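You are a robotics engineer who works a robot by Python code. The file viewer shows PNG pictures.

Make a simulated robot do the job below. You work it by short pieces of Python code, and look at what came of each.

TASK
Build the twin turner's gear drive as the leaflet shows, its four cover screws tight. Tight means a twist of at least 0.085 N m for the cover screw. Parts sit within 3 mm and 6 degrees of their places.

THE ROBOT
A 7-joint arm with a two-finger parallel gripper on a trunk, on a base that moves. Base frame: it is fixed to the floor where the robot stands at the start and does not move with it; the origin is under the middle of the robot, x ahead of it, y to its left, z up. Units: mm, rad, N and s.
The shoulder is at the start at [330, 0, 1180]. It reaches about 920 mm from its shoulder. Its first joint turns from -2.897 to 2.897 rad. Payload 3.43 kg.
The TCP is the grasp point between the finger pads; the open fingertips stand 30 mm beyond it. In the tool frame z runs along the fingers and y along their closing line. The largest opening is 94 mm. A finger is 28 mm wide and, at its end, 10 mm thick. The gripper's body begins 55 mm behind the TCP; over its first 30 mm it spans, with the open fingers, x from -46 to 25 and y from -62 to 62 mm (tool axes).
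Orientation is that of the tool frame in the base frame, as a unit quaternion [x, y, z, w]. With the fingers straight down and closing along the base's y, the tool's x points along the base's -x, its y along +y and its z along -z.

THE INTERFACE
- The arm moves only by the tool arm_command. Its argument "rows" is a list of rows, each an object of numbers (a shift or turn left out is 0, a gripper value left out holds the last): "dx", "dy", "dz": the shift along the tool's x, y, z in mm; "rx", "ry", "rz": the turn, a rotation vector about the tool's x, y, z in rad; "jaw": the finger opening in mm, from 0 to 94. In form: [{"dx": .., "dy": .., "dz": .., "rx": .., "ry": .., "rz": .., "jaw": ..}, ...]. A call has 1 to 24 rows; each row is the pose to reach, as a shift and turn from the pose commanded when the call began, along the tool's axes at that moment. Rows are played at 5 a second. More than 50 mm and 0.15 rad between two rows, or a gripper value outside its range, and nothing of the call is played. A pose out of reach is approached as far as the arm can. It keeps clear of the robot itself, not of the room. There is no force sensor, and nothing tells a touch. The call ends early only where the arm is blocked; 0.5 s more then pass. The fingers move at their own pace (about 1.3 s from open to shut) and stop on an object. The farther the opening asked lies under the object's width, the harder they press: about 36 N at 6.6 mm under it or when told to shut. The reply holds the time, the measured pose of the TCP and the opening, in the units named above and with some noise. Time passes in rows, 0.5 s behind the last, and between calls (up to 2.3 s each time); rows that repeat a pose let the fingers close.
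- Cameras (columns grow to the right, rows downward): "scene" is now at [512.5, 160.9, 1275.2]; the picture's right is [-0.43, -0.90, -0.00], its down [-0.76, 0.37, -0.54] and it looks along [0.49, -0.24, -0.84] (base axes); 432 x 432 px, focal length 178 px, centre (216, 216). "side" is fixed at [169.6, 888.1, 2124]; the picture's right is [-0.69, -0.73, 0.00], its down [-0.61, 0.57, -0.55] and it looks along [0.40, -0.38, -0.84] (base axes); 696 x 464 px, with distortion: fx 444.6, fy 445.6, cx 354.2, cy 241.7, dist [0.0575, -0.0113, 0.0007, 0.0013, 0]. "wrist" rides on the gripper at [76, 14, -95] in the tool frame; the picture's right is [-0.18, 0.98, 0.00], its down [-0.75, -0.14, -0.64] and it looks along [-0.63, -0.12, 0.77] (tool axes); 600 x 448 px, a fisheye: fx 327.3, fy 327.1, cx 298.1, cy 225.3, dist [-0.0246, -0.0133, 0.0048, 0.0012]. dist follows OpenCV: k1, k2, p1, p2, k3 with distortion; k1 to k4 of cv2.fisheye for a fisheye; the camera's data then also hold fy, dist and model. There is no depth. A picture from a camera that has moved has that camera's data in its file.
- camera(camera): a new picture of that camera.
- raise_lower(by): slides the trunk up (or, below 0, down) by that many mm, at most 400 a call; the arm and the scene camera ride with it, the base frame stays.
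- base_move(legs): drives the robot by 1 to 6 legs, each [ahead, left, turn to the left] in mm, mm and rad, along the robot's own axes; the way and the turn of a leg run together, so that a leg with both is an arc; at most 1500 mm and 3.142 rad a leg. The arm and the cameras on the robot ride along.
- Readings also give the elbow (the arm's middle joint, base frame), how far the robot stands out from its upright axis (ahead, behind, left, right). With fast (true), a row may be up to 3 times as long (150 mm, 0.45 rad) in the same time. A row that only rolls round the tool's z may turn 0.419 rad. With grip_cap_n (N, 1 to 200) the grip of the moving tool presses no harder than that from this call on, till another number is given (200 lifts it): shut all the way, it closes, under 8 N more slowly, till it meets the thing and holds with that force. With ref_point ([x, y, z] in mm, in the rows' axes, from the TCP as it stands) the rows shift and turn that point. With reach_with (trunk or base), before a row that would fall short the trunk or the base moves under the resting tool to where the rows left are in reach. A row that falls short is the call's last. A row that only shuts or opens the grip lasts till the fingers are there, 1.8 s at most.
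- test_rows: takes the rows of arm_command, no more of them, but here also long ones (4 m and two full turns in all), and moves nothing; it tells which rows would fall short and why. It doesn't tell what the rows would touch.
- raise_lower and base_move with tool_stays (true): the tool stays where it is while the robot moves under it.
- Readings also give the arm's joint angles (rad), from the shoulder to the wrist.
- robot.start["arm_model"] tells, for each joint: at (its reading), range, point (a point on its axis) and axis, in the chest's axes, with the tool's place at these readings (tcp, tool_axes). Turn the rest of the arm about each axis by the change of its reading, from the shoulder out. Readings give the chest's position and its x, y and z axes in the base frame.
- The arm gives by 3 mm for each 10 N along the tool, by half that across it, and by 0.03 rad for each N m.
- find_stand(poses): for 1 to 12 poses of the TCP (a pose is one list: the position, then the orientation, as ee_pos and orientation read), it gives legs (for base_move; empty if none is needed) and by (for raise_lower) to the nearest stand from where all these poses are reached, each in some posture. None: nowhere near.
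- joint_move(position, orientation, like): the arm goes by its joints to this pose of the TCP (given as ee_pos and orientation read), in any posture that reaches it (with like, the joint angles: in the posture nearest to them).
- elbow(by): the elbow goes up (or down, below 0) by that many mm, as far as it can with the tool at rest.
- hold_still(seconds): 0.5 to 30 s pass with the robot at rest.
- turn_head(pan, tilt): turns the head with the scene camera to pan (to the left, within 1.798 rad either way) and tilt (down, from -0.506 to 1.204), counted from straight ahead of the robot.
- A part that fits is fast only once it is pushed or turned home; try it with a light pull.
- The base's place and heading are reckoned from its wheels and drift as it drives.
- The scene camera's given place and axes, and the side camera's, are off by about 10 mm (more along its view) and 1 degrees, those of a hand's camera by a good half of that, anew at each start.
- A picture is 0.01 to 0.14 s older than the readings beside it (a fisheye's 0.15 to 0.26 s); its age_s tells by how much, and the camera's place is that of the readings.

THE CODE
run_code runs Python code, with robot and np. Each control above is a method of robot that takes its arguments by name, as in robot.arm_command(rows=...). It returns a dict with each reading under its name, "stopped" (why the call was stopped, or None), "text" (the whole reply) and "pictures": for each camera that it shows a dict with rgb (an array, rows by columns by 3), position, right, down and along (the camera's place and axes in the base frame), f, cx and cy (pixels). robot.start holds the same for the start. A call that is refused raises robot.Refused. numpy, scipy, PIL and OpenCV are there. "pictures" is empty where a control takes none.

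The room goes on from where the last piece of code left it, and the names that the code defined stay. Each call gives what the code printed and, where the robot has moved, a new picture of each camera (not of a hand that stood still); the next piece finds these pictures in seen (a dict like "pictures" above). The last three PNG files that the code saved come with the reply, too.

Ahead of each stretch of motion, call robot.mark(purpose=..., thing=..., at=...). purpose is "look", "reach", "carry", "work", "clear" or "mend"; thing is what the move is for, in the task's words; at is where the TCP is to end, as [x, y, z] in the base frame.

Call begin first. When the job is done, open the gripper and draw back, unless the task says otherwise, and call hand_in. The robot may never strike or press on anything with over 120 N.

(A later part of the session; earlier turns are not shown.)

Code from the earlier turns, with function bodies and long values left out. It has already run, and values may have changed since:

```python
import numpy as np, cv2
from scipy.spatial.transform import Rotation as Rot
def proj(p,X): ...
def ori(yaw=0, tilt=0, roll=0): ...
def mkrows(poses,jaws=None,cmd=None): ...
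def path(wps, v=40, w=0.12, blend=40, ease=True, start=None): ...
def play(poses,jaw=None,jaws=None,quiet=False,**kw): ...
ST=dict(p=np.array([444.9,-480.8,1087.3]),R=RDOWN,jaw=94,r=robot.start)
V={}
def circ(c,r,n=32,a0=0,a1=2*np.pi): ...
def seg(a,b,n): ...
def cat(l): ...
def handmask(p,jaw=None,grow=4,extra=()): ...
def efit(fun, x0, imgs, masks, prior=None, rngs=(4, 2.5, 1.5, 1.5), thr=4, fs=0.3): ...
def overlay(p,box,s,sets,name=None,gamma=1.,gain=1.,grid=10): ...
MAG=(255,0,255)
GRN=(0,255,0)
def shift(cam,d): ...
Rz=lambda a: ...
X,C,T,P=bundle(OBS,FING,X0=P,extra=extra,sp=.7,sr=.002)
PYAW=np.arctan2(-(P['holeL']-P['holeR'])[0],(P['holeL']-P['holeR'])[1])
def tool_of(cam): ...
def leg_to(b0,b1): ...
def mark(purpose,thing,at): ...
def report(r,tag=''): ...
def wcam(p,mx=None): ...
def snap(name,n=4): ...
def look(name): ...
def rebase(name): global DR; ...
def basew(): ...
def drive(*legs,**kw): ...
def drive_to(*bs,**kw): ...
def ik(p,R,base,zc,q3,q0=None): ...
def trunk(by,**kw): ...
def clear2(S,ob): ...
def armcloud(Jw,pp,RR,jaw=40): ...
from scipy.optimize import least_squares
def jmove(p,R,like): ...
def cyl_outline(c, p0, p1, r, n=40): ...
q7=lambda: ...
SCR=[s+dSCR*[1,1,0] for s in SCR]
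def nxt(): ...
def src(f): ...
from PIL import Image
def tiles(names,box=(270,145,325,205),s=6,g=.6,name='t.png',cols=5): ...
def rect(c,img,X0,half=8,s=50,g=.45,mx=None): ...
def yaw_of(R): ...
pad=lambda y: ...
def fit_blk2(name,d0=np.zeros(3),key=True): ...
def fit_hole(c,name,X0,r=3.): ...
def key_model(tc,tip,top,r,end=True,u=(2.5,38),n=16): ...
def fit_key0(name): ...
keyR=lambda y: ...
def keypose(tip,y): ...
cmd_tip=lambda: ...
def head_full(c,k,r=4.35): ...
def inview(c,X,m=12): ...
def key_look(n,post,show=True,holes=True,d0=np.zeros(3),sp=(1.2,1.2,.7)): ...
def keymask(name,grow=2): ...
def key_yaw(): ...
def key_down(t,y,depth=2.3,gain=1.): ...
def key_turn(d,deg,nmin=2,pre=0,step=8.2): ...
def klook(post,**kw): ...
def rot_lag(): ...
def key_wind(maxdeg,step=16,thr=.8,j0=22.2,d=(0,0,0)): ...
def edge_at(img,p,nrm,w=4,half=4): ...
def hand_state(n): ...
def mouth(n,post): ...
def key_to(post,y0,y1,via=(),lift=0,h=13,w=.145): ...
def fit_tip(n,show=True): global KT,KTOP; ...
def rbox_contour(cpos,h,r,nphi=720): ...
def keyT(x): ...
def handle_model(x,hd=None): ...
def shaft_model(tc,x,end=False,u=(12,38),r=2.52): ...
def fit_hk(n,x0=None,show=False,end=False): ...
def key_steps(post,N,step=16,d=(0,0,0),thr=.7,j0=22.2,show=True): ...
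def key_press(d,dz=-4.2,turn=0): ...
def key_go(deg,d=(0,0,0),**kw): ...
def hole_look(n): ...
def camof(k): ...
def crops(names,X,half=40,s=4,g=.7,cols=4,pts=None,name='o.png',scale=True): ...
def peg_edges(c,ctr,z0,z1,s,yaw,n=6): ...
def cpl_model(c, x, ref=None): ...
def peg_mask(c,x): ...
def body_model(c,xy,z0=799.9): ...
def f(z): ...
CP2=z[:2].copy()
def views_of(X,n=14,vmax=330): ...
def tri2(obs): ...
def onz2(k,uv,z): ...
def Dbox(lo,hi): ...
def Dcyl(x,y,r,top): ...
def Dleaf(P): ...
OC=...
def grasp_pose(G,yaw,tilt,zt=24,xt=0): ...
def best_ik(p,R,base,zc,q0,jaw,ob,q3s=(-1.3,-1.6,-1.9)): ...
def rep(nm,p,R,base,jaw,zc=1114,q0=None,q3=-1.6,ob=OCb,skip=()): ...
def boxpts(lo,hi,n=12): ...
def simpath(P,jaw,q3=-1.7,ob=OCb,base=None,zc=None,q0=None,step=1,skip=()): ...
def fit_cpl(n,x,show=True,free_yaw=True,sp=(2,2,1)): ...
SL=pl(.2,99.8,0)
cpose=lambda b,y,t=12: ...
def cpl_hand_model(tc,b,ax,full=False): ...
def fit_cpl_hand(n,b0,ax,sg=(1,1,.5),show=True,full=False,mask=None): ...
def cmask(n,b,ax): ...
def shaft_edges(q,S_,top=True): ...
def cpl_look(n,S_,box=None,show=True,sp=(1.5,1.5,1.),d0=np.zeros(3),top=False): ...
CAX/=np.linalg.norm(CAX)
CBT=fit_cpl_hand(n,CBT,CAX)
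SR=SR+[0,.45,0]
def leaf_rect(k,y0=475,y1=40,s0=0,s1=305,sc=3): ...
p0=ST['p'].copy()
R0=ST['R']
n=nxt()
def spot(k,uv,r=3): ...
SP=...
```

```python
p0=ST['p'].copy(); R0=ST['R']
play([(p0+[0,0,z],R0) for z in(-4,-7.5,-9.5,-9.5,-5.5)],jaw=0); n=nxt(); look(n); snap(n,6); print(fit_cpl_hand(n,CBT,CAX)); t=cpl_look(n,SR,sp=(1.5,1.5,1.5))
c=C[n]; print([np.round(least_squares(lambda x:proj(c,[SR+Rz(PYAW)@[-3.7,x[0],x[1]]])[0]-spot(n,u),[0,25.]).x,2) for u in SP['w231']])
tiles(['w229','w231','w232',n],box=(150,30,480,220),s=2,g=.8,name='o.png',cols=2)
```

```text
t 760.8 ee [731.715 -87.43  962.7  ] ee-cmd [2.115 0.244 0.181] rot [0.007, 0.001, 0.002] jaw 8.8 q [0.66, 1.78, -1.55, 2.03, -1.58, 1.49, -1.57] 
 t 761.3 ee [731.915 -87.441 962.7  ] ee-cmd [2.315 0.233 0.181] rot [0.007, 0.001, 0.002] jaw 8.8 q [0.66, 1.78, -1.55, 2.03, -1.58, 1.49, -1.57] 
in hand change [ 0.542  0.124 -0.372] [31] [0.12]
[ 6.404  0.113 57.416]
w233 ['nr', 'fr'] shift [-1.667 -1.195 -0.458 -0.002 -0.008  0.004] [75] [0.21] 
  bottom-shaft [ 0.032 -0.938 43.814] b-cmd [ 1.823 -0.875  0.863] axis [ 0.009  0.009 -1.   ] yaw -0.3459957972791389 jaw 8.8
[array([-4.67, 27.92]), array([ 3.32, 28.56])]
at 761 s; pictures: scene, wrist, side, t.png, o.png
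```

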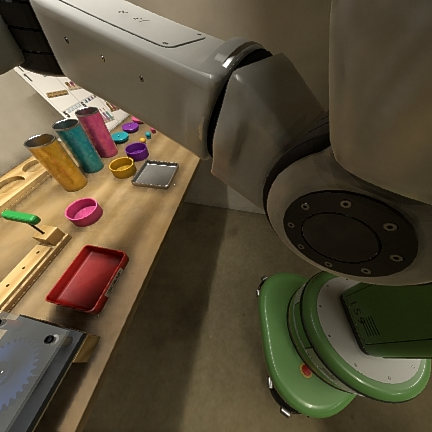

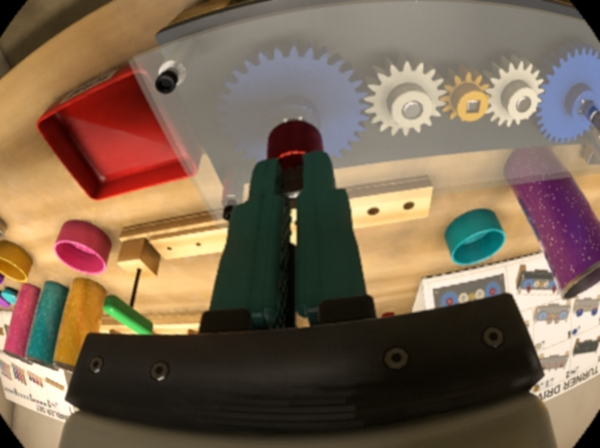

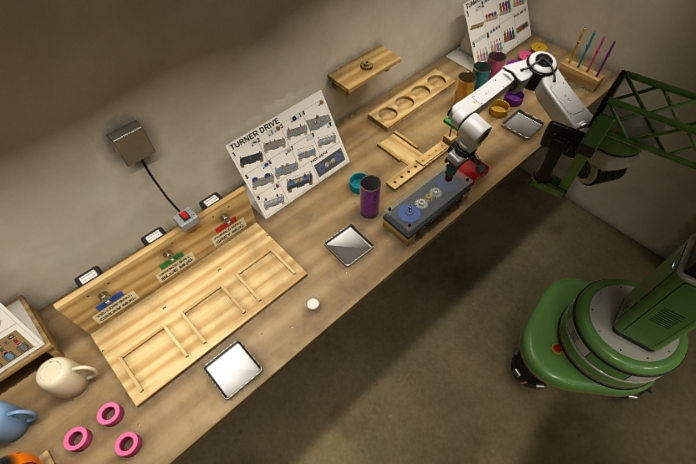

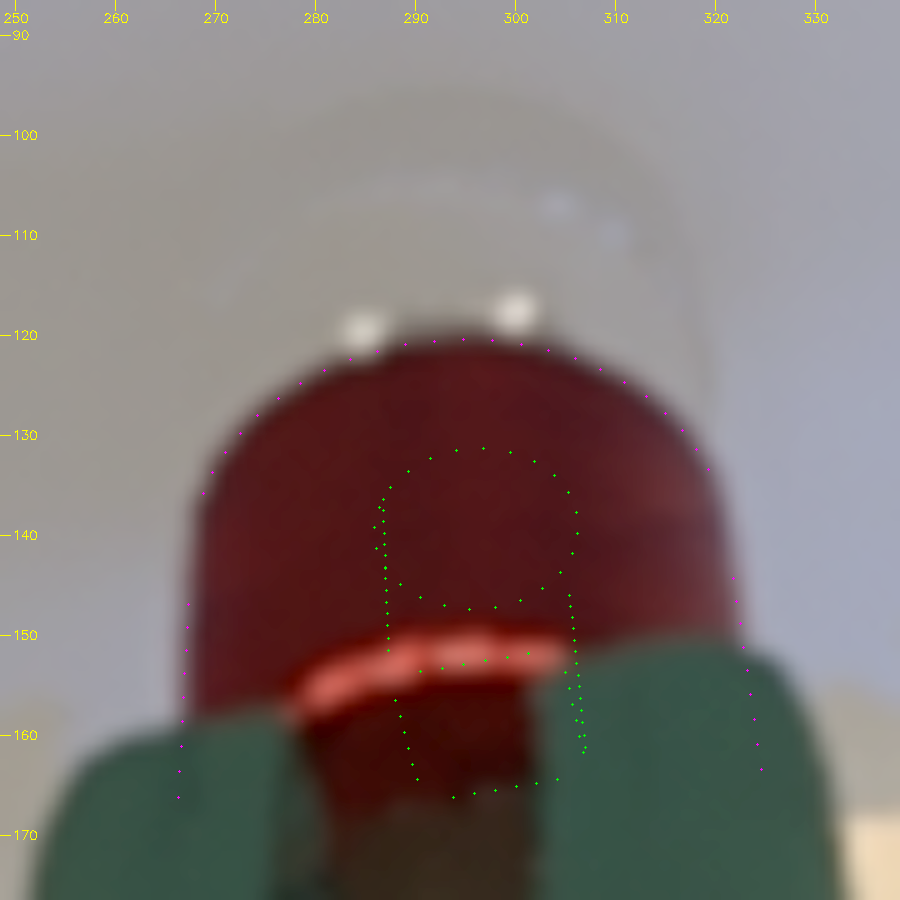

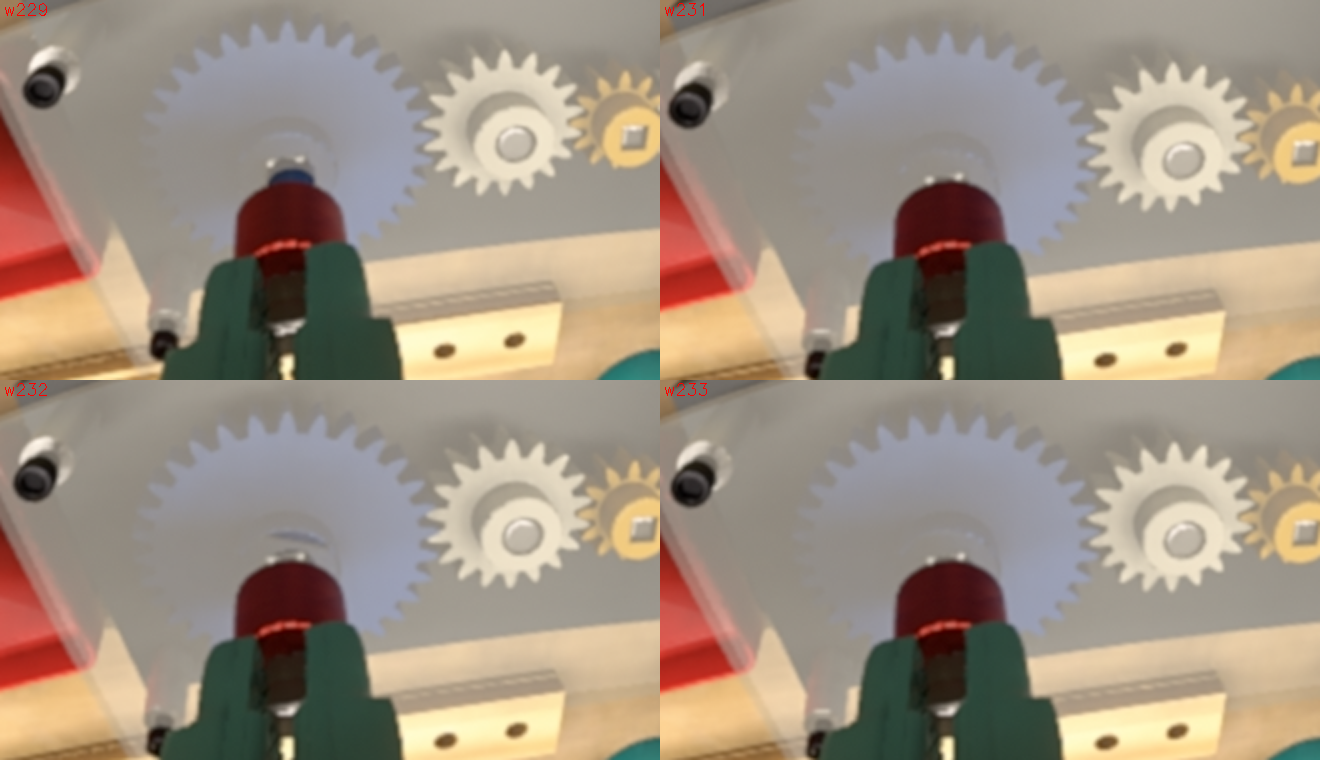

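```python
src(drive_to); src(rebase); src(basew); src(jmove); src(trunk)
OC['cplR']=Dcyl(SR[0],SR[1],13.5,946); OCb=dict(OC,bench=lambda P:P[:,2]-799.8)
base=np.array([203,-462,.192])
for tl in (-54,-57,-60):
    for yw in (194,198,202): 
        for q3 in (-1.5,-1.8): rep(('c2',tl,yw,q3),*grasp_pose([1266,0,820.5],yw,tl,23.5),base,38,q3=q3,skip=('finger',))
for yw in (250,262,275): rep(('L',yw),*grasp_pose(SL+[0,0,65],yw,-57,23.5),base,26,skip=('finger',))
```

```text
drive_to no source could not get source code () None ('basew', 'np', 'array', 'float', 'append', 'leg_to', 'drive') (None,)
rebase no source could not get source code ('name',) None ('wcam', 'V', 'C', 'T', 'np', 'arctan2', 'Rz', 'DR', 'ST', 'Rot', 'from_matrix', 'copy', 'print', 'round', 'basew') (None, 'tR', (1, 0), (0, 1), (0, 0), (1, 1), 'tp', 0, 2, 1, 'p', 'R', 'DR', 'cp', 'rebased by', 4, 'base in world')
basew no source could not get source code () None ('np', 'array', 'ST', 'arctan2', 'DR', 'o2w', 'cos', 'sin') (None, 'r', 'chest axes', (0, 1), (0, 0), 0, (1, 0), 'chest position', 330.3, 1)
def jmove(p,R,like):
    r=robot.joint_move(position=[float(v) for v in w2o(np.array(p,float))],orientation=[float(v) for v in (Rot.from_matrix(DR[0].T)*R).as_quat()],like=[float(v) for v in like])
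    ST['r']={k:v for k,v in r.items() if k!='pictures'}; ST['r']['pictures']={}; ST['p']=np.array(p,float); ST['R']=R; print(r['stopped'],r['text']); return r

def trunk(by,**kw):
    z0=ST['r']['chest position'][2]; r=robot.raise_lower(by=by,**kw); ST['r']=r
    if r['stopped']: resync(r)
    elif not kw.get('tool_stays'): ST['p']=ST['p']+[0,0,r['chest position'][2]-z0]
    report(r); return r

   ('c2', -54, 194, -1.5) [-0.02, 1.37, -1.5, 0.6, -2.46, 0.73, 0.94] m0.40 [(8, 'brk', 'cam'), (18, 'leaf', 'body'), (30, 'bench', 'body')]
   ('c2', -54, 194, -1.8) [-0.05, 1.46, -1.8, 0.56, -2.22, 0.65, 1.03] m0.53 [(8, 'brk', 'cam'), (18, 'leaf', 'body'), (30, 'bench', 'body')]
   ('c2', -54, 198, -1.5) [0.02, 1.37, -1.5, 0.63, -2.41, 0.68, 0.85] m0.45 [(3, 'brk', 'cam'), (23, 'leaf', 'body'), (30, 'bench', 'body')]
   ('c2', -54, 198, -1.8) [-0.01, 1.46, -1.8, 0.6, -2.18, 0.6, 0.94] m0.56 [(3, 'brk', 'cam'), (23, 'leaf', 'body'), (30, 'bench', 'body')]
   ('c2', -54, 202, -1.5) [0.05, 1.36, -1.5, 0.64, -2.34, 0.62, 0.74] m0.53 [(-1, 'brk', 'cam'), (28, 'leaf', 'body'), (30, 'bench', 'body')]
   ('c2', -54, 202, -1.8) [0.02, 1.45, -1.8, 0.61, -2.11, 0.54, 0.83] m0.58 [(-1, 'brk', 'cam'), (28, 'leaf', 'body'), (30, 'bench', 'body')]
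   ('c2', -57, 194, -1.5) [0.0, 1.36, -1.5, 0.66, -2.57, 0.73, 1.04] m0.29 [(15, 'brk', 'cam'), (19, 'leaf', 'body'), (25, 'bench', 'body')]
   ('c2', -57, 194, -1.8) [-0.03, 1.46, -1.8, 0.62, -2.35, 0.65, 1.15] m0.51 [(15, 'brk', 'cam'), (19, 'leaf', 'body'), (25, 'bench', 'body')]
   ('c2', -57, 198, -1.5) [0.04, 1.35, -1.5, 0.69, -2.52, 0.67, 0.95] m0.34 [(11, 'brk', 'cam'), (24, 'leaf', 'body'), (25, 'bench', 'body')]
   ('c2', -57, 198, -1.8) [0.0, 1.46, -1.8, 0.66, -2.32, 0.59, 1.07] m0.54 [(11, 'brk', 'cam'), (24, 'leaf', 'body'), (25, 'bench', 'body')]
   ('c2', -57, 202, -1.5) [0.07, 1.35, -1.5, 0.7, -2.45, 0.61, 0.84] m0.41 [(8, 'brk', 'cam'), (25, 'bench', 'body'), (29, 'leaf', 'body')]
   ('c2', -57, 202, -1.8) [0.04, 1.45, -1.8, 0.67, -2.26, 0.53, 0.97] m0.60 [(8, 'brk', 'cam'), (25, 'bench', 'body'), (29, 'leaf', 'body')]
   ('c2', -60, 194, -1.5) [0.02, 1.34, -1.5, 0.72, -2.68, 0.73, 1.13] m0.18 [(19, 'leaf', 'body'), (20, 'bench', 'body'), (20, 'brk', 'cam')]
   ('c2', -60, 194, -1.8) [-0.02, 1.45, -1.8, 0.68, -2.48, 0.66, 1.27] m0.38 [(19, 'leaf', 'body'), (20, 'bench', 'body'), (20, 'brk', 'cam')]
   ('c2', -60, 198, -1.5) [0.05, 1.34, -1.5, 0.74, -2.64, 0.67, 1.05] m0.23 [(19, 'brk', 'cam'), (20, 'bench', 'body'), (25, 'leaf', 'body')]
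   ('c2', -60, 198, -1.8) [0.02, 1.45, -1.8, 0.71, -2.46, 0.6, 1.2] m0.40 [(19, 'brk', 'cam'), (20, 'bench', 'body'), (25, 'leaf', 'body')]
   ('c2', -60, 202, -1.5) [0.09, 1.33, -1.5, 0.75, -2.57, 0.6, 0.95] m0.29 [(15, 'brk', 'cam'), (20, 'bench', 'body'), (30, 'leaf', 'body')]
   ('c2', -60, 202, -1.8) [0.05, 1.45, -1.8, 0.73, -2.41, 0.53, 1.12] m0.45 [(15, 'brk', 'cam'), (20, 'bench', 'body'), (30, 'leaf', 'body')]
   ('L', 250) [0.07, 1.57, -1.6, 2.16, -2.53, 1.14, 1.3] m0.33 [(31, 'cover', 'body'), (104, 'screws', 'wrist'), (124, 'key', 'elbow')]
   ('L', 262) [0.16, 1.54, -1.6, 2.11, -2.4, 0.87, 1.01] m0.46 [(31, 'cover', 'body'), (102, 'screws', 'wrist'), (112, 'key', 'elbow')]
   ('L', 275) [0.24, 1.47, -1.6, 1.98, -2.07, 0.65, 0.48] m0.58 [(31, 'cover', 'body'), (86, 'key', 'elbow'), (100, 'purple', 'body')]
at 761 s; pictures: none, as the robot has not moved
```

```python
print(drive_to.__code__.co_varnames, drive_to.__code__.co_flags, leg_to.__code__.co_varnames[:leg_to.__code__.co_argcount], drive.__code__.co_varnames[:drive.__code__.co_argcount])
import dis; dis.dis(drive_to)
```

```text
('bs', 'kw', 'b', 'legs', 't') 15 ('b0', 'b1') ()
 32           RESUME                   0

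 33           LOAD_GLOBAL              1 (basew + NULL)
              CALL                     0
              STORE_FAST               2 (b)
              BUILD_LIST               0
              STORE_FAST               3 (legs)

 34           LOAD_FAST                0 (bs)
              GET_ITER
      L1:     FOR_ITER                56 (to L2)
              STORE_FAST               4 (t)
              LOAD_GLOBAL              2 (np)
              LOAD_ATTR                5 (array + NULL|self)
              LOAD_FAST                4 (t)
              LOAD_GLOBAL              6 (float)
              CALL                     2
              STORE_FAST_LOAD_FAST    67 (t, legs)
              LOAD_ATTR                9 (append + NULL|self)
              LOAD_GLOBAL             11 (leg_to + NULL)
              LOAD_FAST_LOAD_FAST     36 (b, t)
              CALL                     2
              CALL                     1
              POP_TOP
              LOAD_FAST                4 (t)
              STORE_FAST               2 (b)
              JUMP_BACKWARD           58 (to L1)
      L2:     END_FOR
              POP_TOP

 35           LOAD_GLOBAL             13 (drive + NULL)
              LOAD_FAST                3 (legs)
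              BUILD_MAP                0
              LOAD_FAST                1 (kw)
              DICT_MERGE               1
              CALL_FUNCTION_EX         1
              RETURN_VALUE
at 761 s; pictures: none, as the robot has not moved
```

```python
mark('clear','coupler',ST['p']+[0,0,42]); p0=ST['p'].copy(); R0=ST['R']
play([(p0+[0,0,1.5],R0),(p0+[0,0,1.5],R0),(p0+[0,0,18],R0),(p0+[0,0,38],R0),(p0+[0,0,44],R0)],jaws=[12,26,36,40,40]); n=nxt(); snap(n,4); print(n)
pg2,Rg2=grasp_pose([1266,0,820.5],198,-58,23.5); mark('reach','coupler',pg2)
r=drive_to((203,-462,basew()[2])); print(basew(),ST['p'])
n=nxt(); snap(n,6); print(n)
```

```text
t 763.0 ee [ 730.284  -87.951 1004.2  ] ee-cmd [ 0.684 -0.277 -2.319] rot [0.001, 0.001, 0.003] jaw 39.7 q [0.68, 1.84, -1.48, 2.0, -1.5, 1.54, -1.6] 
w234
 t 764.9 ee [ 890.778 -207.565 1003.7  ] ee-cmd [ 0.613 -1.732 -2.819] rot [0.001, 0.001, 0.003] jaw 39.7 q [0.68, 1.84, -1.48, 2.0, -1.5, 1.54, -1.6] 
   base [ 204.566 -466.977    0.192]
[ 204.566 -466.977    0.192] [ 890.165 -205.834 1006.519]
w235
at 765 s; pictures: scene, wrist, side
```

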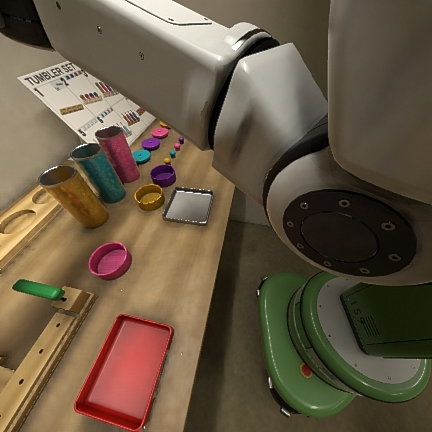

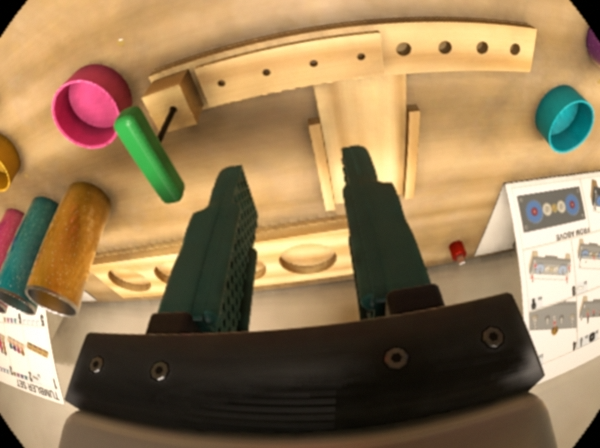

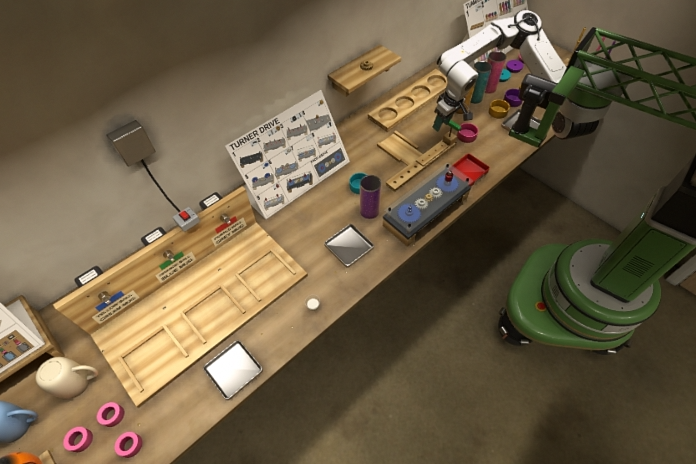

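```python
n=nxt(); snap(n,10); c=wcam(V[n]); sg=np.r_[8,8,.7,.003,.003,.012]
f=lambda x:[(shift(c,x),*cat([circ(SCR[i]+[0,0,-9.55],3.0,24) for i in range(4)]))]
x0=np.zeros(6); uv=proj(c,[SCR[i]+[0,0,-9.55] for i in range(4)]); obs=np.array([(361,57),(313,63),(267,72),(221,83)],float); print(uv)
s=least_squares(lambda x:np.r_[(proj(shift(c,x),[SCR[i]+[0,0,-9.55] for i in range(4)])-obs).ravel()/.7,x/sg],x0,x_scale=sg); print(s.x)
x,info=efit(f,s.x,[V[n]['f32']],[handmask(V[n],grow=1)],prior=lambda x:x/sg,rngs=(3,2,1.5,1.5)); print(x,info['n'],info['med'],info['sd']); C[n]=c2=shift(c,x)
print('coupler px',proj(c2,[np.r_[CP2,808]]),'leaf corner',onz2(n,(505,182),799),'coupler foot',onz2(n,(456,241),799.5))
overlay(c2,(420,160,560,290),7,[(proj(c2,body_model(c2,CP2,797)[0]),MAG),(proj(c2,body_model(c2,[1264,1],799.5)[0]),GRN),(proj(c2,[[1122,49,799]]),GRN)],name='o.png',grid=10,gamma=.8)
```

```text
[[359.182  55.979]
 [311.6    62.72 ]
 [264.39   71.783]
 [219.057  82.672]]
[-0.913 -1.557  0.119 -0.    -0.     0.001]
[-1.227 -0.511  0.564 -0.001 -0.002 -0.004] [96] [0.13] [0.704 0.822 0.361 0.003 0.003 0.002]
coupler px [[457.803 251.6  ]] leaf corner [1120.   50.] coupler foot [1249.   -6.]
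at 765 s; pictures: o.png
```

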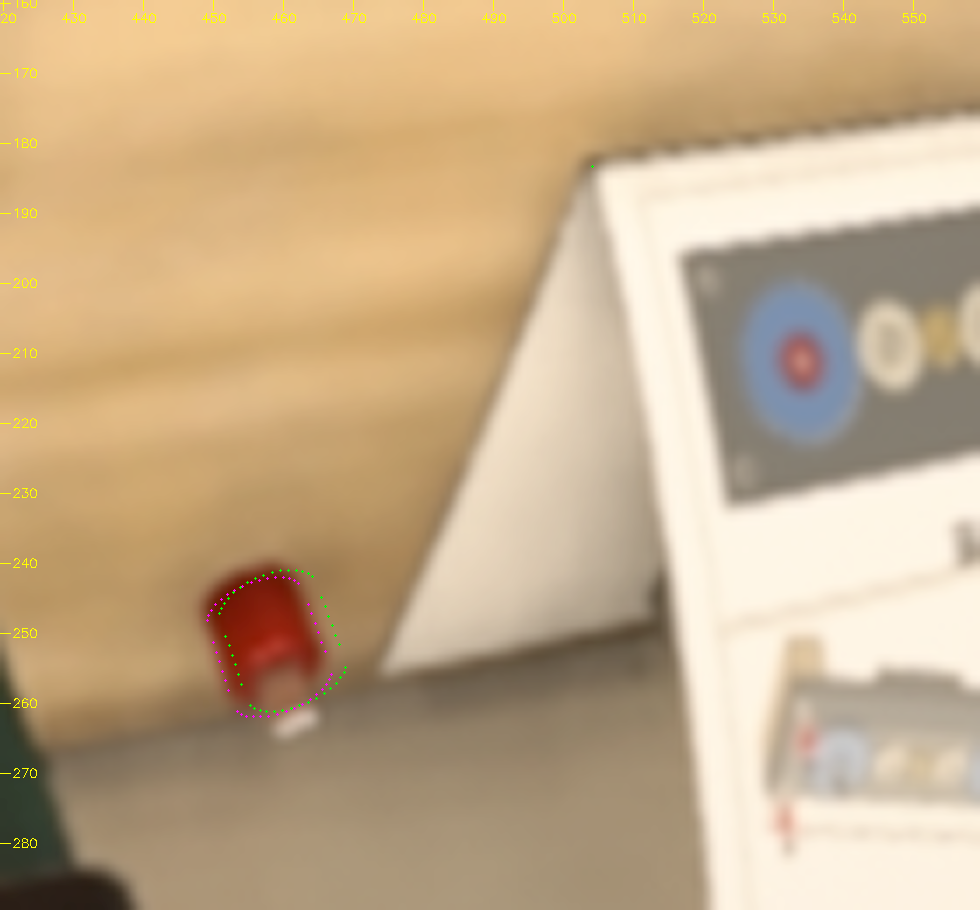

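```python
def lean(lam,tau,psi):
    a=np.radians(lam); return Rot.from_rotvec(np.radians(tau)*np.array([-np.sin(a),np.cos(a),0]))*ori(psi,0)
print((lean(179.3,12,-.7)*ST['R'].inv()).magnitude(),(lean(198,58,-162)*ori(198,-58).inv()).magnitude())
CP2=np.array([1263,-2.]); pg2,Rg2=grasp_pose(np.r_[CP2,820.5],198,-58,23.5); zax=Rg2.apply([0,0,1]); off=np.array([1.5,-1.5,-1.5])
hov=pg2-zax*50+[0,0,8]
W=[(np.array([960,-175,990.]),lean(186,27,-55)),(np.array([1050,-115,950.]),lean(193,45,-115)),(hov-zax*75+[0,0,10]-off,lean(198,56,-156)),(hov-off,Rg2)]
P=path(W,v=42,w=.2,blend=30); print(len(P)); simpath(P,40,q3=-1.55); print(robot.test_rows(rows=mkrows(P[:24]))['text'])
```

```text
0.0004122975394040716 3.405717705575747e-16
19
   0 [898.0, -202.0, 1005.0] [0.68, 1.93, -1.55, 2.0, -1.47, 1.41, -1.49] 0.0 [(83, 'key', 'finger'), (122, 'cover', 'finger')]
   1 [912.0, -196.0, 1001.0] [0.67, 1.92, -1.55, 1.99, -1.53, 1.39, -1.3] 0.0 [(85, 'key', 'finger'), (136, 'block', 'finger')]
   2 [926.0, -190.0, 998.0] [0.66, 1.9, -1.55, 1.98, -1.6, 1.39, -1.1] 0.0 [(88, 'key', 'finger'), (131, 'block', 'finger')]
   3 [940.0, -184.0, 995.0] [0.64, 1.88, -1.55, 1.96, -1.67, 1.4, -0.9] 0.0 [(92, 'key', 'finger'), (126, 'block', 'finger')]
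   4 [953.0, -177.0, 991.0] [0.61, 1.85, -1.55, 1.94, -1.75, 1.42, -0.7] 0.0 [(98, 'key', 'finger'), (120, 'block', 'finger')]
   5 [968.0, -169.0, 986.0] [0.6, 1.82, -1.55, 1.92, -1.82, 1.41, -0.51] 0.0 [(109, 'key', 'finger'), (116, 'block', 'finger')]
   6 [985.0, -159.0, 979.0] [0.59, 1.78, -1.55, 1.9, -1.9, 1.38, -0.34] 0.0 [(111, 'key', 'body'), (111, 'rails', 'finger')]
   7 [1000.0, -148.0, 972.0] [0.57, 1.74, -1.55, 1.88, -1.98, 1.37, -0.15] 0.0 [(103, 'rails', 'finger'), (112, 'key', 'body')]
   8 [1016.0, -137.0, 965.0] [0.55, 1.7, -1.55, 1.86, -2.08, 1.36, 0.04] 0.0 [(95, 'rails', 'finger'), (120, 'bench', 'finger')]
   9 [1032.0, -127.0, 958.0] [0.53, 1.66, -1.55, 1.83, -2.17, 1.36, 0.23] 0.0 [(87, 'rails', 'finger'), (112, 'bench', 'finger')]
   10 [1048.0, -116.0, 951.0] [0.49, 1.62, -1.55, 1.8, -2.27, 1.37, 0.42] 0.0 [(81, 'rails', 'finger'), (106, 'bench', 'finger')]
   11 [1070.0, -98.0, 943.0] [0.46, 1.58, -1.55, 1.73, -2.34, 1.31, 0.58] 0.0 [(75, 'rails', 'finger'), (100, 'bench', 'finger')]
   12 [1093.0, -79.0, 935.0] [0.42, 1.54, -1.55, 1.64, -2.41, 1.24, 0.74] 0.0 [(76, 'rails', 'finger'), (94, 'yel', 'elbow')]
   13 [1117.0, -60.0, 927.0] [0.37, 1.51, -1.55, 1.55, -2.48, 1.18, 0.91] 0.0 [(80, 'leaf', 'finger'), (83, 'rails', 'finger')]
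   14 [1140.0, -43.0, 917.0] [0.32, 1.48, -1.55, 1.45, -2.55, 1.12, 1.1] 0.0 [(53, 'leaf', 'finger'), (63, 'shelf', 'cam')]
   15 [1171.0, -30.0, 895.0] [0.26, 1.44, -1.55, 1.29, -2.59, 1.02, 1.13] 0.0 [(36, 'shelf', 'cam'), (42, 'leaf', 'finger')]
   16 [1192.0, -23.0, 877.0] [0.22, 1.41, -1.55, 1.17, -2.61, 0.93, 1.14] 0.0 [(35, 'shelf', 'cam'), (38, 'leaf', 'finger')]
   17 [1201.0, -20.0, 870.0] [0.19, 1.4, -1.55, 1.1, -2.62, 0.9, 1.15] 0.0 [(38, 'leaf', 'finger'), (40, 'rails', 'body')]
   18 [1202.0, -20.0, 869.0] [0.19, 1.4, -1.55, 1.1, -2.62, 0.89, 1.15] 0.0 [(38, 'leaf', 'finger'), (39, 'rails', 'body')]
every row is in reach
at 765 s; pictures: scene, wrist, side
```

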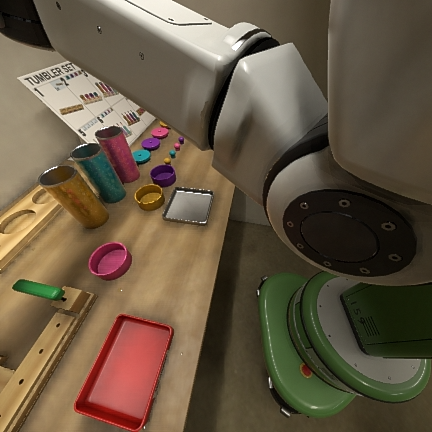

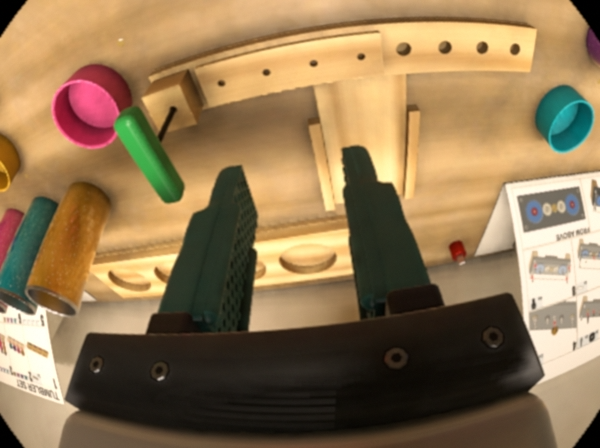

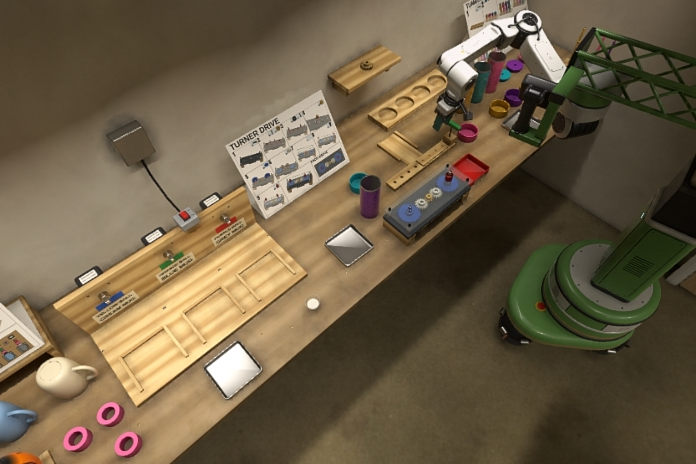

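```python
print('yellow rim',onz2(n,(52,301),958),'teal rim',onz2(n,(15,303),958))
for q3 in (-1.3,-1.45,-1.7,-1.9):
    for nm,(p,R) in (('mid',P[12]),('hov',P[-1]),('grasp',(pg2,Rg2))):
        o=ik(p,R,basew(),ST['r']['chest position'][2],q3,np.array([.1,1.4,q3,1.,-2.5,.8,1.1])); S=armcloud(*o[2:],40); c=clear2({k:S[k] for k in('elbow','fore','wrist')},OCb)
        print(q3,nm,np.round(o[0],2).tolist(),np.round(o[2][3][0]).tolist(),sorted([(v[0],k,v[1]) for k,v in c.items()])[:3])
```

```text
yellow rim [1014. -513.] teal rim [1019. -617.]
-1.3 mid [0.42, 1.29, -1.3, 1.67, -2.58, 1.4, 0.51] [887.0, -451.0, 1026.0] [(60, 'yel', 'fore'), (76, 'key', 'fore'), (138, 'teal2', 'elbow')]
-1.3 hov [0.2, 1.24, -1.3, 1.13, -2.76, 0.96, 0.97] [884.0, -369.0, 1008.0] [(20, 'key', 'elbow'), (78, 'shelf', 'wrist'), (91, 'yel', 'fore')]
-1.3 grasp [0.05, 1.26, -1.3, 0.75, -2.7, 0.73, 0.9] [877.0, -318.0, 1014.0] [(13, 'key', 'elbow'), (54, 'shelf', 'wrist'), (66, 'rails', 'wrist')]
-1.45 mid [0.43, 1.44, -1.45, 1.65, -2.47, 1.31, 0.65] [896.0, -454.0, 1074.0] [(71, 'yel', 'elbow'), (112, 'key', 'fore'), (137, 'teal2', 'elbow')]
-1.45 hov [0.2, 1.34, -1.45, 1.11, -2.68, 0.92, 1.07] [891.0, -368.0, 1035.0] [(45, 'key', 'elbow'), (77, 'shelf', 'wrist'), (97, 'rails', 'wrist')]
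-1.45 grasp [0.05, 1.32, -1.45, 0.73, -2.61, 0.69, 0.98] [880.0, -315.0, 1030.0] [(31, 'key', 'elbow'), (53, 'shelf', 'wrist'), (65, 'rails', 'wrist')]
-1.7 mid [0.39, 1.69, -1.7, 1.63, -2.32, 1.14, 0.86] [898.0, -441.0, 1156.0] [(146, 'yel', 'elbow'), (163, 'key', 'fore'), (173, 'shelf', 'fore')]
-1.7 hov [0.17, 1.49, -1.7, 1.08, -2.54, 0.84, 1.25] [897.0, -358.0, 1081.0] [(78, 'shelf', 'wrist'), (86, 'key', 'elbow'), (97, 'rails', 'wrist')]
-1.7 grasp [0.02, 1.42, -1.7, 0.7, -2.45, 0.63, 1.1] [883.0, -306.0, 1056.0] [(53, 'shelf', 'wrist'), (61, 'key', 'elbow'), (64, 'rails', 'wrist')]
-1.9 mid [0.33, 1.86, -1.9, 1.61, -2.21, 0.99, 1.01] [889.0, -418.0, 1212.0] [(171, 'key', 'wrist'), (174, 'cover', 'wrist'), (177, 'cplR', 'wrist')]
-1.9 hov [0.12, 1.6, -1.9, 1.06, -2.43, 0.77, 1.38] [896.0, -342.0, 1114.0] [(79, 'shelf', 'wrist'), (97, 'rails', 'wrist'), (113, 'key', 'elbow')]
-1.9 grasp [-0.01, 1.49, -1.9, 0.68, -2.32, 0.58, 1.19] [883.0, -295.0, 1073.0] [(53, 'shelf', 'wrist'), (64, 'rails', 'wrist'), (78, 'brk', 'wrist')]
at 765 s; pictures: none, as the robot has not moved
```

```python
play(P,jaw=40,fast=True); n=nxt(); look(n); snap(n,8); print(n)
def now_clear(jaw,ob=OCb):
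    q=np.array(ST['r']['joint angles']); o=ik(ST['p'],ST['R'],basew(),ST['r']['chest position'][2],q[2],q); c=clear2(armcloud(*o[2:],jaw),ob); print(np.round(o[0],2).tolist(),sorted([(v[0],k,v[1]) for k,v in c.items()])[:6])
now_clear(40)
```

```text
t 769.0 ee [1201.796  -19.978  867.2  ] ee-cmd [-0.423 -0.216 -1.749] rot [-0.002, 0.003, 0.002] jaw 39.7 q [0.2, 1.24, -1.3, 1.12, -2.76, 0.95, 0.96] 
 t 769.5 ee [1202.373  -20.411  866.8  ] ee-cmd [ 0.154 -0.649 -2.149] rot [0.0, 0.0, 0.008] jaw 39.7 q [0.2, 1.24, -1.3, 1.12, -2.76, 0.95, 0.96] 
w237
[0.2, 1.24, -1.3, 1.12, -2.76, 0.95, 0.96] [(20, 'key', 'elbow'), (38, 'leaf', 'finger'), (39, 'rails', 'body'), (41, 'bench', 'finger'), (41, 'shelf', 'cam'), (46, 'brk', 'cam')]
at 769 s; pictures: scene, wrist, side
```

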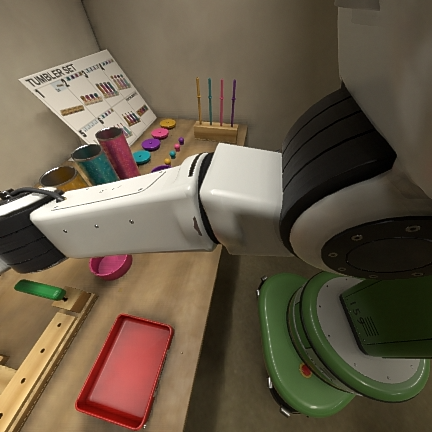

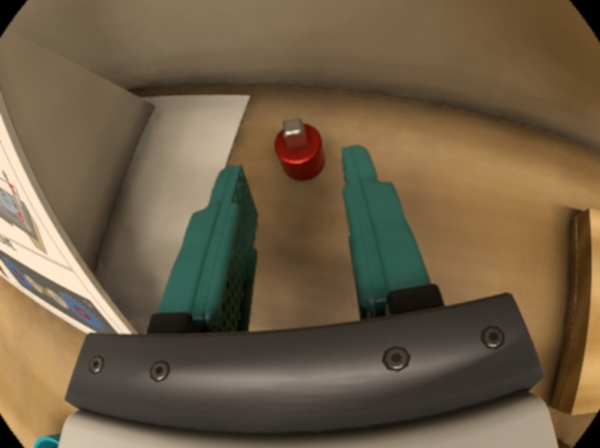

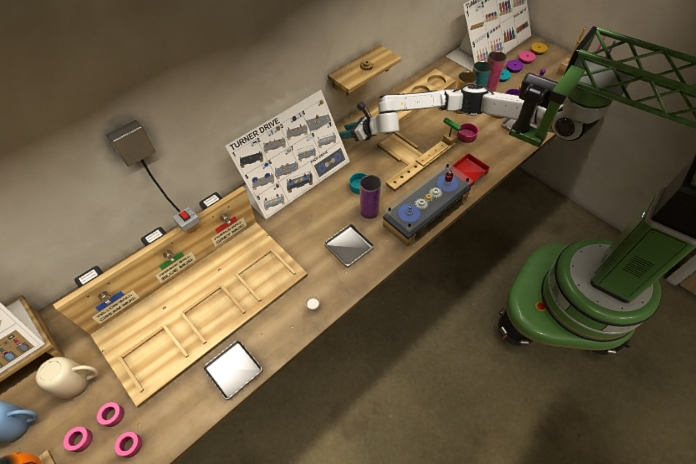

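```python
r=robot.elbow(by=50); ST['r']=r; report(r); now_clear(40)
n=nxt(); look(n); snap(n,10)
def cpl_model2(c,x,ref):
    ctr=np.array([x[0],x[1],0.]); zb=x[2]; zt=zb+x[4]; zp=zt+x[6]
    X,T=cyl_outline(c,ctr+[0,0,zb+.3],ctr+[0,0,zt-.3],x[3],n=60); out=[(X,T)]
    P,o,top=peg_edges(c,ctr,zt,zp-.5,x[5],x[7],n=8); _,o,_=peg_edges(c,np.r_[ref[:2],0],0,0,ref[5],ref[7]); v=c['position']-ctr
    for i in range(4):
        if Rz(ref[7]+np.pi/2*i)@[0,-1,0]@v*0+((P[i]+P[(i+1)%4])/2-ctr)@v<0: out.append(top[i])
        else: out.append(seg(P[i]*.85+P[(i+1)%4]*.15+[0,0,zt],P[i]*.15+P[(i+1)%4]*.85+[0,0,zt],8)) if ((P[i]+P[(i+1)%4])/2-ctr)@v>.5*x[5]/2*np.linalg.norm(v[:2]) else None
    for i in(o[0],o[-1]): out.append(seg(P[i]+[0,0,zt+2],P[i]+[0,0,zp-2],8))
    return cat(out)
c=wcam(V[n]); xy=onz2(n,(299.5,141),823.5); print(xy)
ref=np.r_[xy,799.9,13.03,23.8,9.75,15.5,np.radians(22)]
def f(x): y=ref.copy(); y[[0,1,2,7]]+=x; return [(c,*cpl_model2(c,y,ref))]
x,info=efit(f,np.zeros(4),[V[n]['f32']],[handmask(V[n],grow=1)],prior=lambda x:x/[4,4,1.5,.2],rngs=(5,3,2,1.5)); X2=ref.copy(); X2[[0,1,2,7]]+=x; print(X2,np.degrees(X2[7]),info['n'],info['med'],info['sd'])
overlay(c,(260,105,340,190),11,[(proj(c,f(x)[0][1]),MAG)],name='o.png',grid=10,gamma=.8)
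o=rect(c,V[n]['f32'],np.r_[X2[:2],X2[2]+39.3],half=12,s=25,g=.8); Image.fromarray(o).save('t.png')
```

```text
t 770.6 ee [1202.589  -20.122  867.2  ] ee-cmd [ 0.37  -0.361 -1.749] rot [-0.001, 0.001, 0.005] jaw 39.7 q [0.19, 1.43, -1.6, 1.09, -2.58, 0.87, 1.17] 
[0.19, 1.43, -1.6, 1.09, -2.59, 0.87, 1.17] [(38, 'leaf', 'finger'), (39, 'rails', 'body'), (41, 'bench', 'finger'), (41, 'shelf', 'cam'), (46, 'brk', 'cam'), (69, 'key', 'elbow')]
 t 771.2 ee [1201.214  -19.645  867.4  ] ee-cmd [-1.006  0.117 -1.549] rot [0.0, 0.0, 0.008] jaw 39.7 q [0.19, 1.43, -1.6, 1.09, -2.58, 0.87, 1.17] 
[1264.   -2.]
[1262.78    -1.512  799.647   13.03    23.8      9.75    15.5      0.251] 14.388577359808837 [87] [0.19] [0.16  0.089 0.279 0.013]
at 771 s; pictures: scene, wrist, side, o.png, t.png
```

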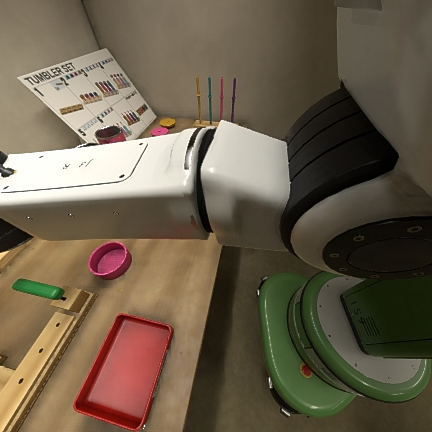

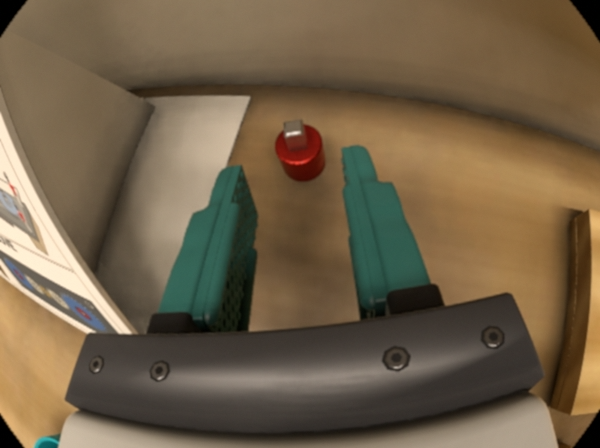

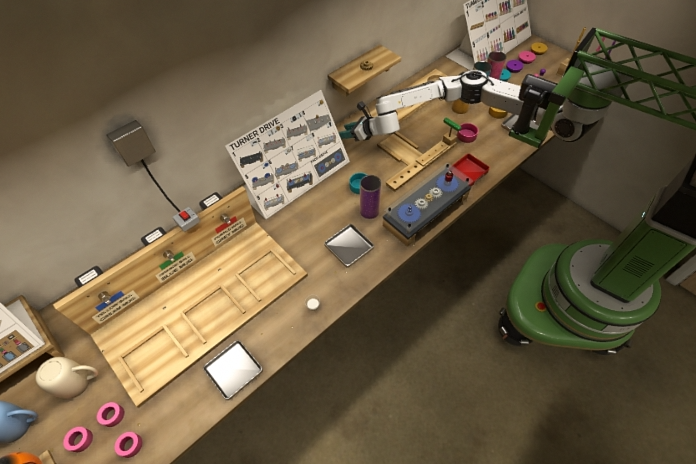

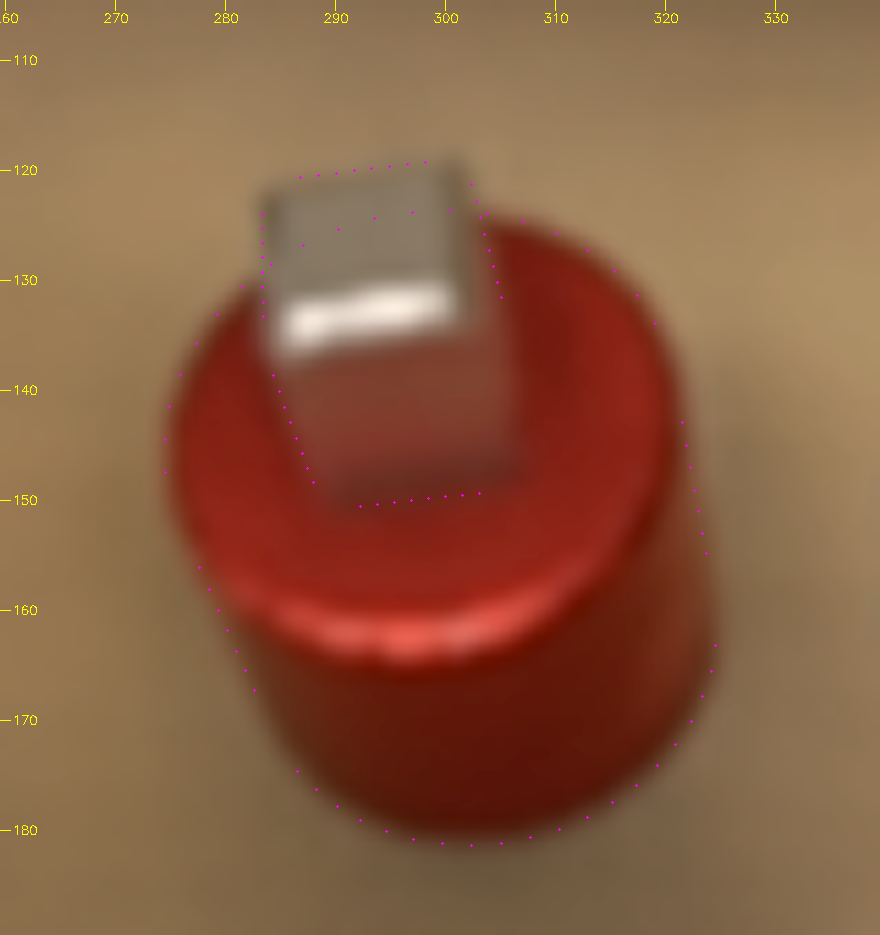

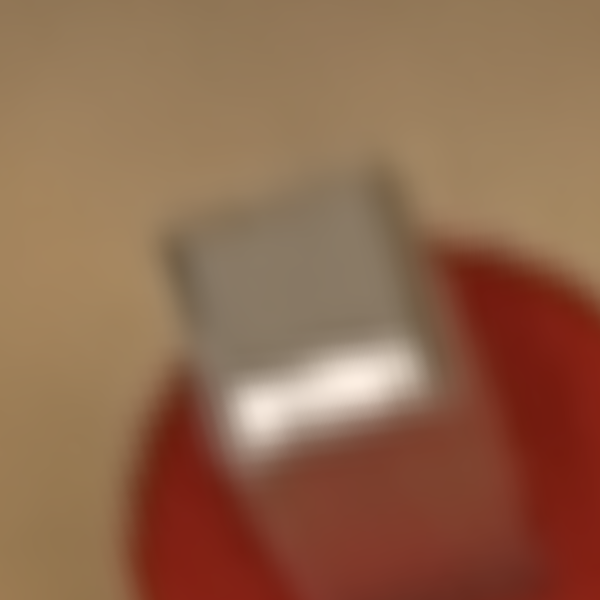

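```python
tp,tR=tool_of(c); pg2,_=grasp_pose(np.r_[X2[:2],X2[2]+20.9],198,-58,23.5); d=pg2-tp; print(d, tp-ST['p']); p0=ST['p'].copy(); R0=ST['R']
P=[(p0+d*s,R0) for s in(.22,.55,.82,.96,1)]; simpath(P[-2:],40,q3=-1.55); print(robot.test_rows(rows=mkrows(P))['text'])
play(P,jaw=38); n=nxt(); look(n); snap(n,8); c=wcam(V[n]); now_clear(38)
ref=X2.copy(); ref[7]=np.radians(17)
x,info=efit(f,np.zeros(4),[V[n]['f32']],[handmask(V[n],grow=1)],prior=lambda x:x/[3,3,1,.1],rngs=(5,3,2,1.5)); X2b=ref.copy(); X2b[[0,1,2,7]]+=x; print(X2b,np.degrees(X2b[7]),info['n'],info['med'],info['sd'])
tp,tR=tool_of(c); print('G in tool',tR.T@(np.r_[X2b[:2],X2b[2]+20.9]-tp),'lowest finger corner above bench',min((tp+tR@[x_,y_,30.9])[2] for x_ in(-14,14) for y_ in(-20,20))-X2b[2])
overlay(c,(245,110,355,230),8,[(proj(c,f(x)[0][1]),MAG)],name='o.png',grid=10,gamma=.8)
```

```text
[ 41.328  14.124 -34.709] [ 0.28  -2.033 -1.24 ]
   0 [1242.0, -6.0, 836.0] [0.05, 1.37, -1.55, 0.74, -2.54, 0.68, 1.03] 0.0 [(8, 'bench', 'finger'), (23, 'leaf', 'body')]
   1 [1244.0, -6.0, 834.0] [0.04, 1.37, -1.55, 0.72, -2.54, 0.67, 1.02] 0.0 [(6, 'bench', 'finger'), (23, 'leaf', 'body')]
every row is in reach
 t 773.1 ee [1242.075   -5.296  831.6  ] ee-cmd [-1.472  0.341 -2.64 ] rot [-0.002, 0.003, 0.006] jaw 37.5 q [0.04, 1.37, -1.56, 0.71, -2.53, 0.67, 1.01] 
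 t 773.6 ee [1241.986   -5.091  831.7  ] ee-cmd [-1.56   0.547 -2.54 ] rot [-0.002, 0.003, 0.006] jaw 37.5 q [0.04, 1.37, -1.56, 0.71, -2.53, 0.67, 1.01] 
[0.04, 1.37, -1.56, 0.72, -2.53, 0.67, 1.02] [(6, 'bench', 'finger'), (23, 'leaf', 'body'), (26, 'brk', 'cam'), (33, 'rails', 'body'), (36, 'wall', 'finger'), (45, 'key', 'elbow')]
[1263.442   -1.326  800.042   13.03    23.8      9.75    15.5      0.259] 14.818144936952594 [88] [0.27] [0.076 0.057 0.188 0.012]
G in tool [ 0.772  0.46  23.785] lowest finger corner above bench 4.55396924049262
at 774 s; pictures: scene, wrist, side, o.png
```

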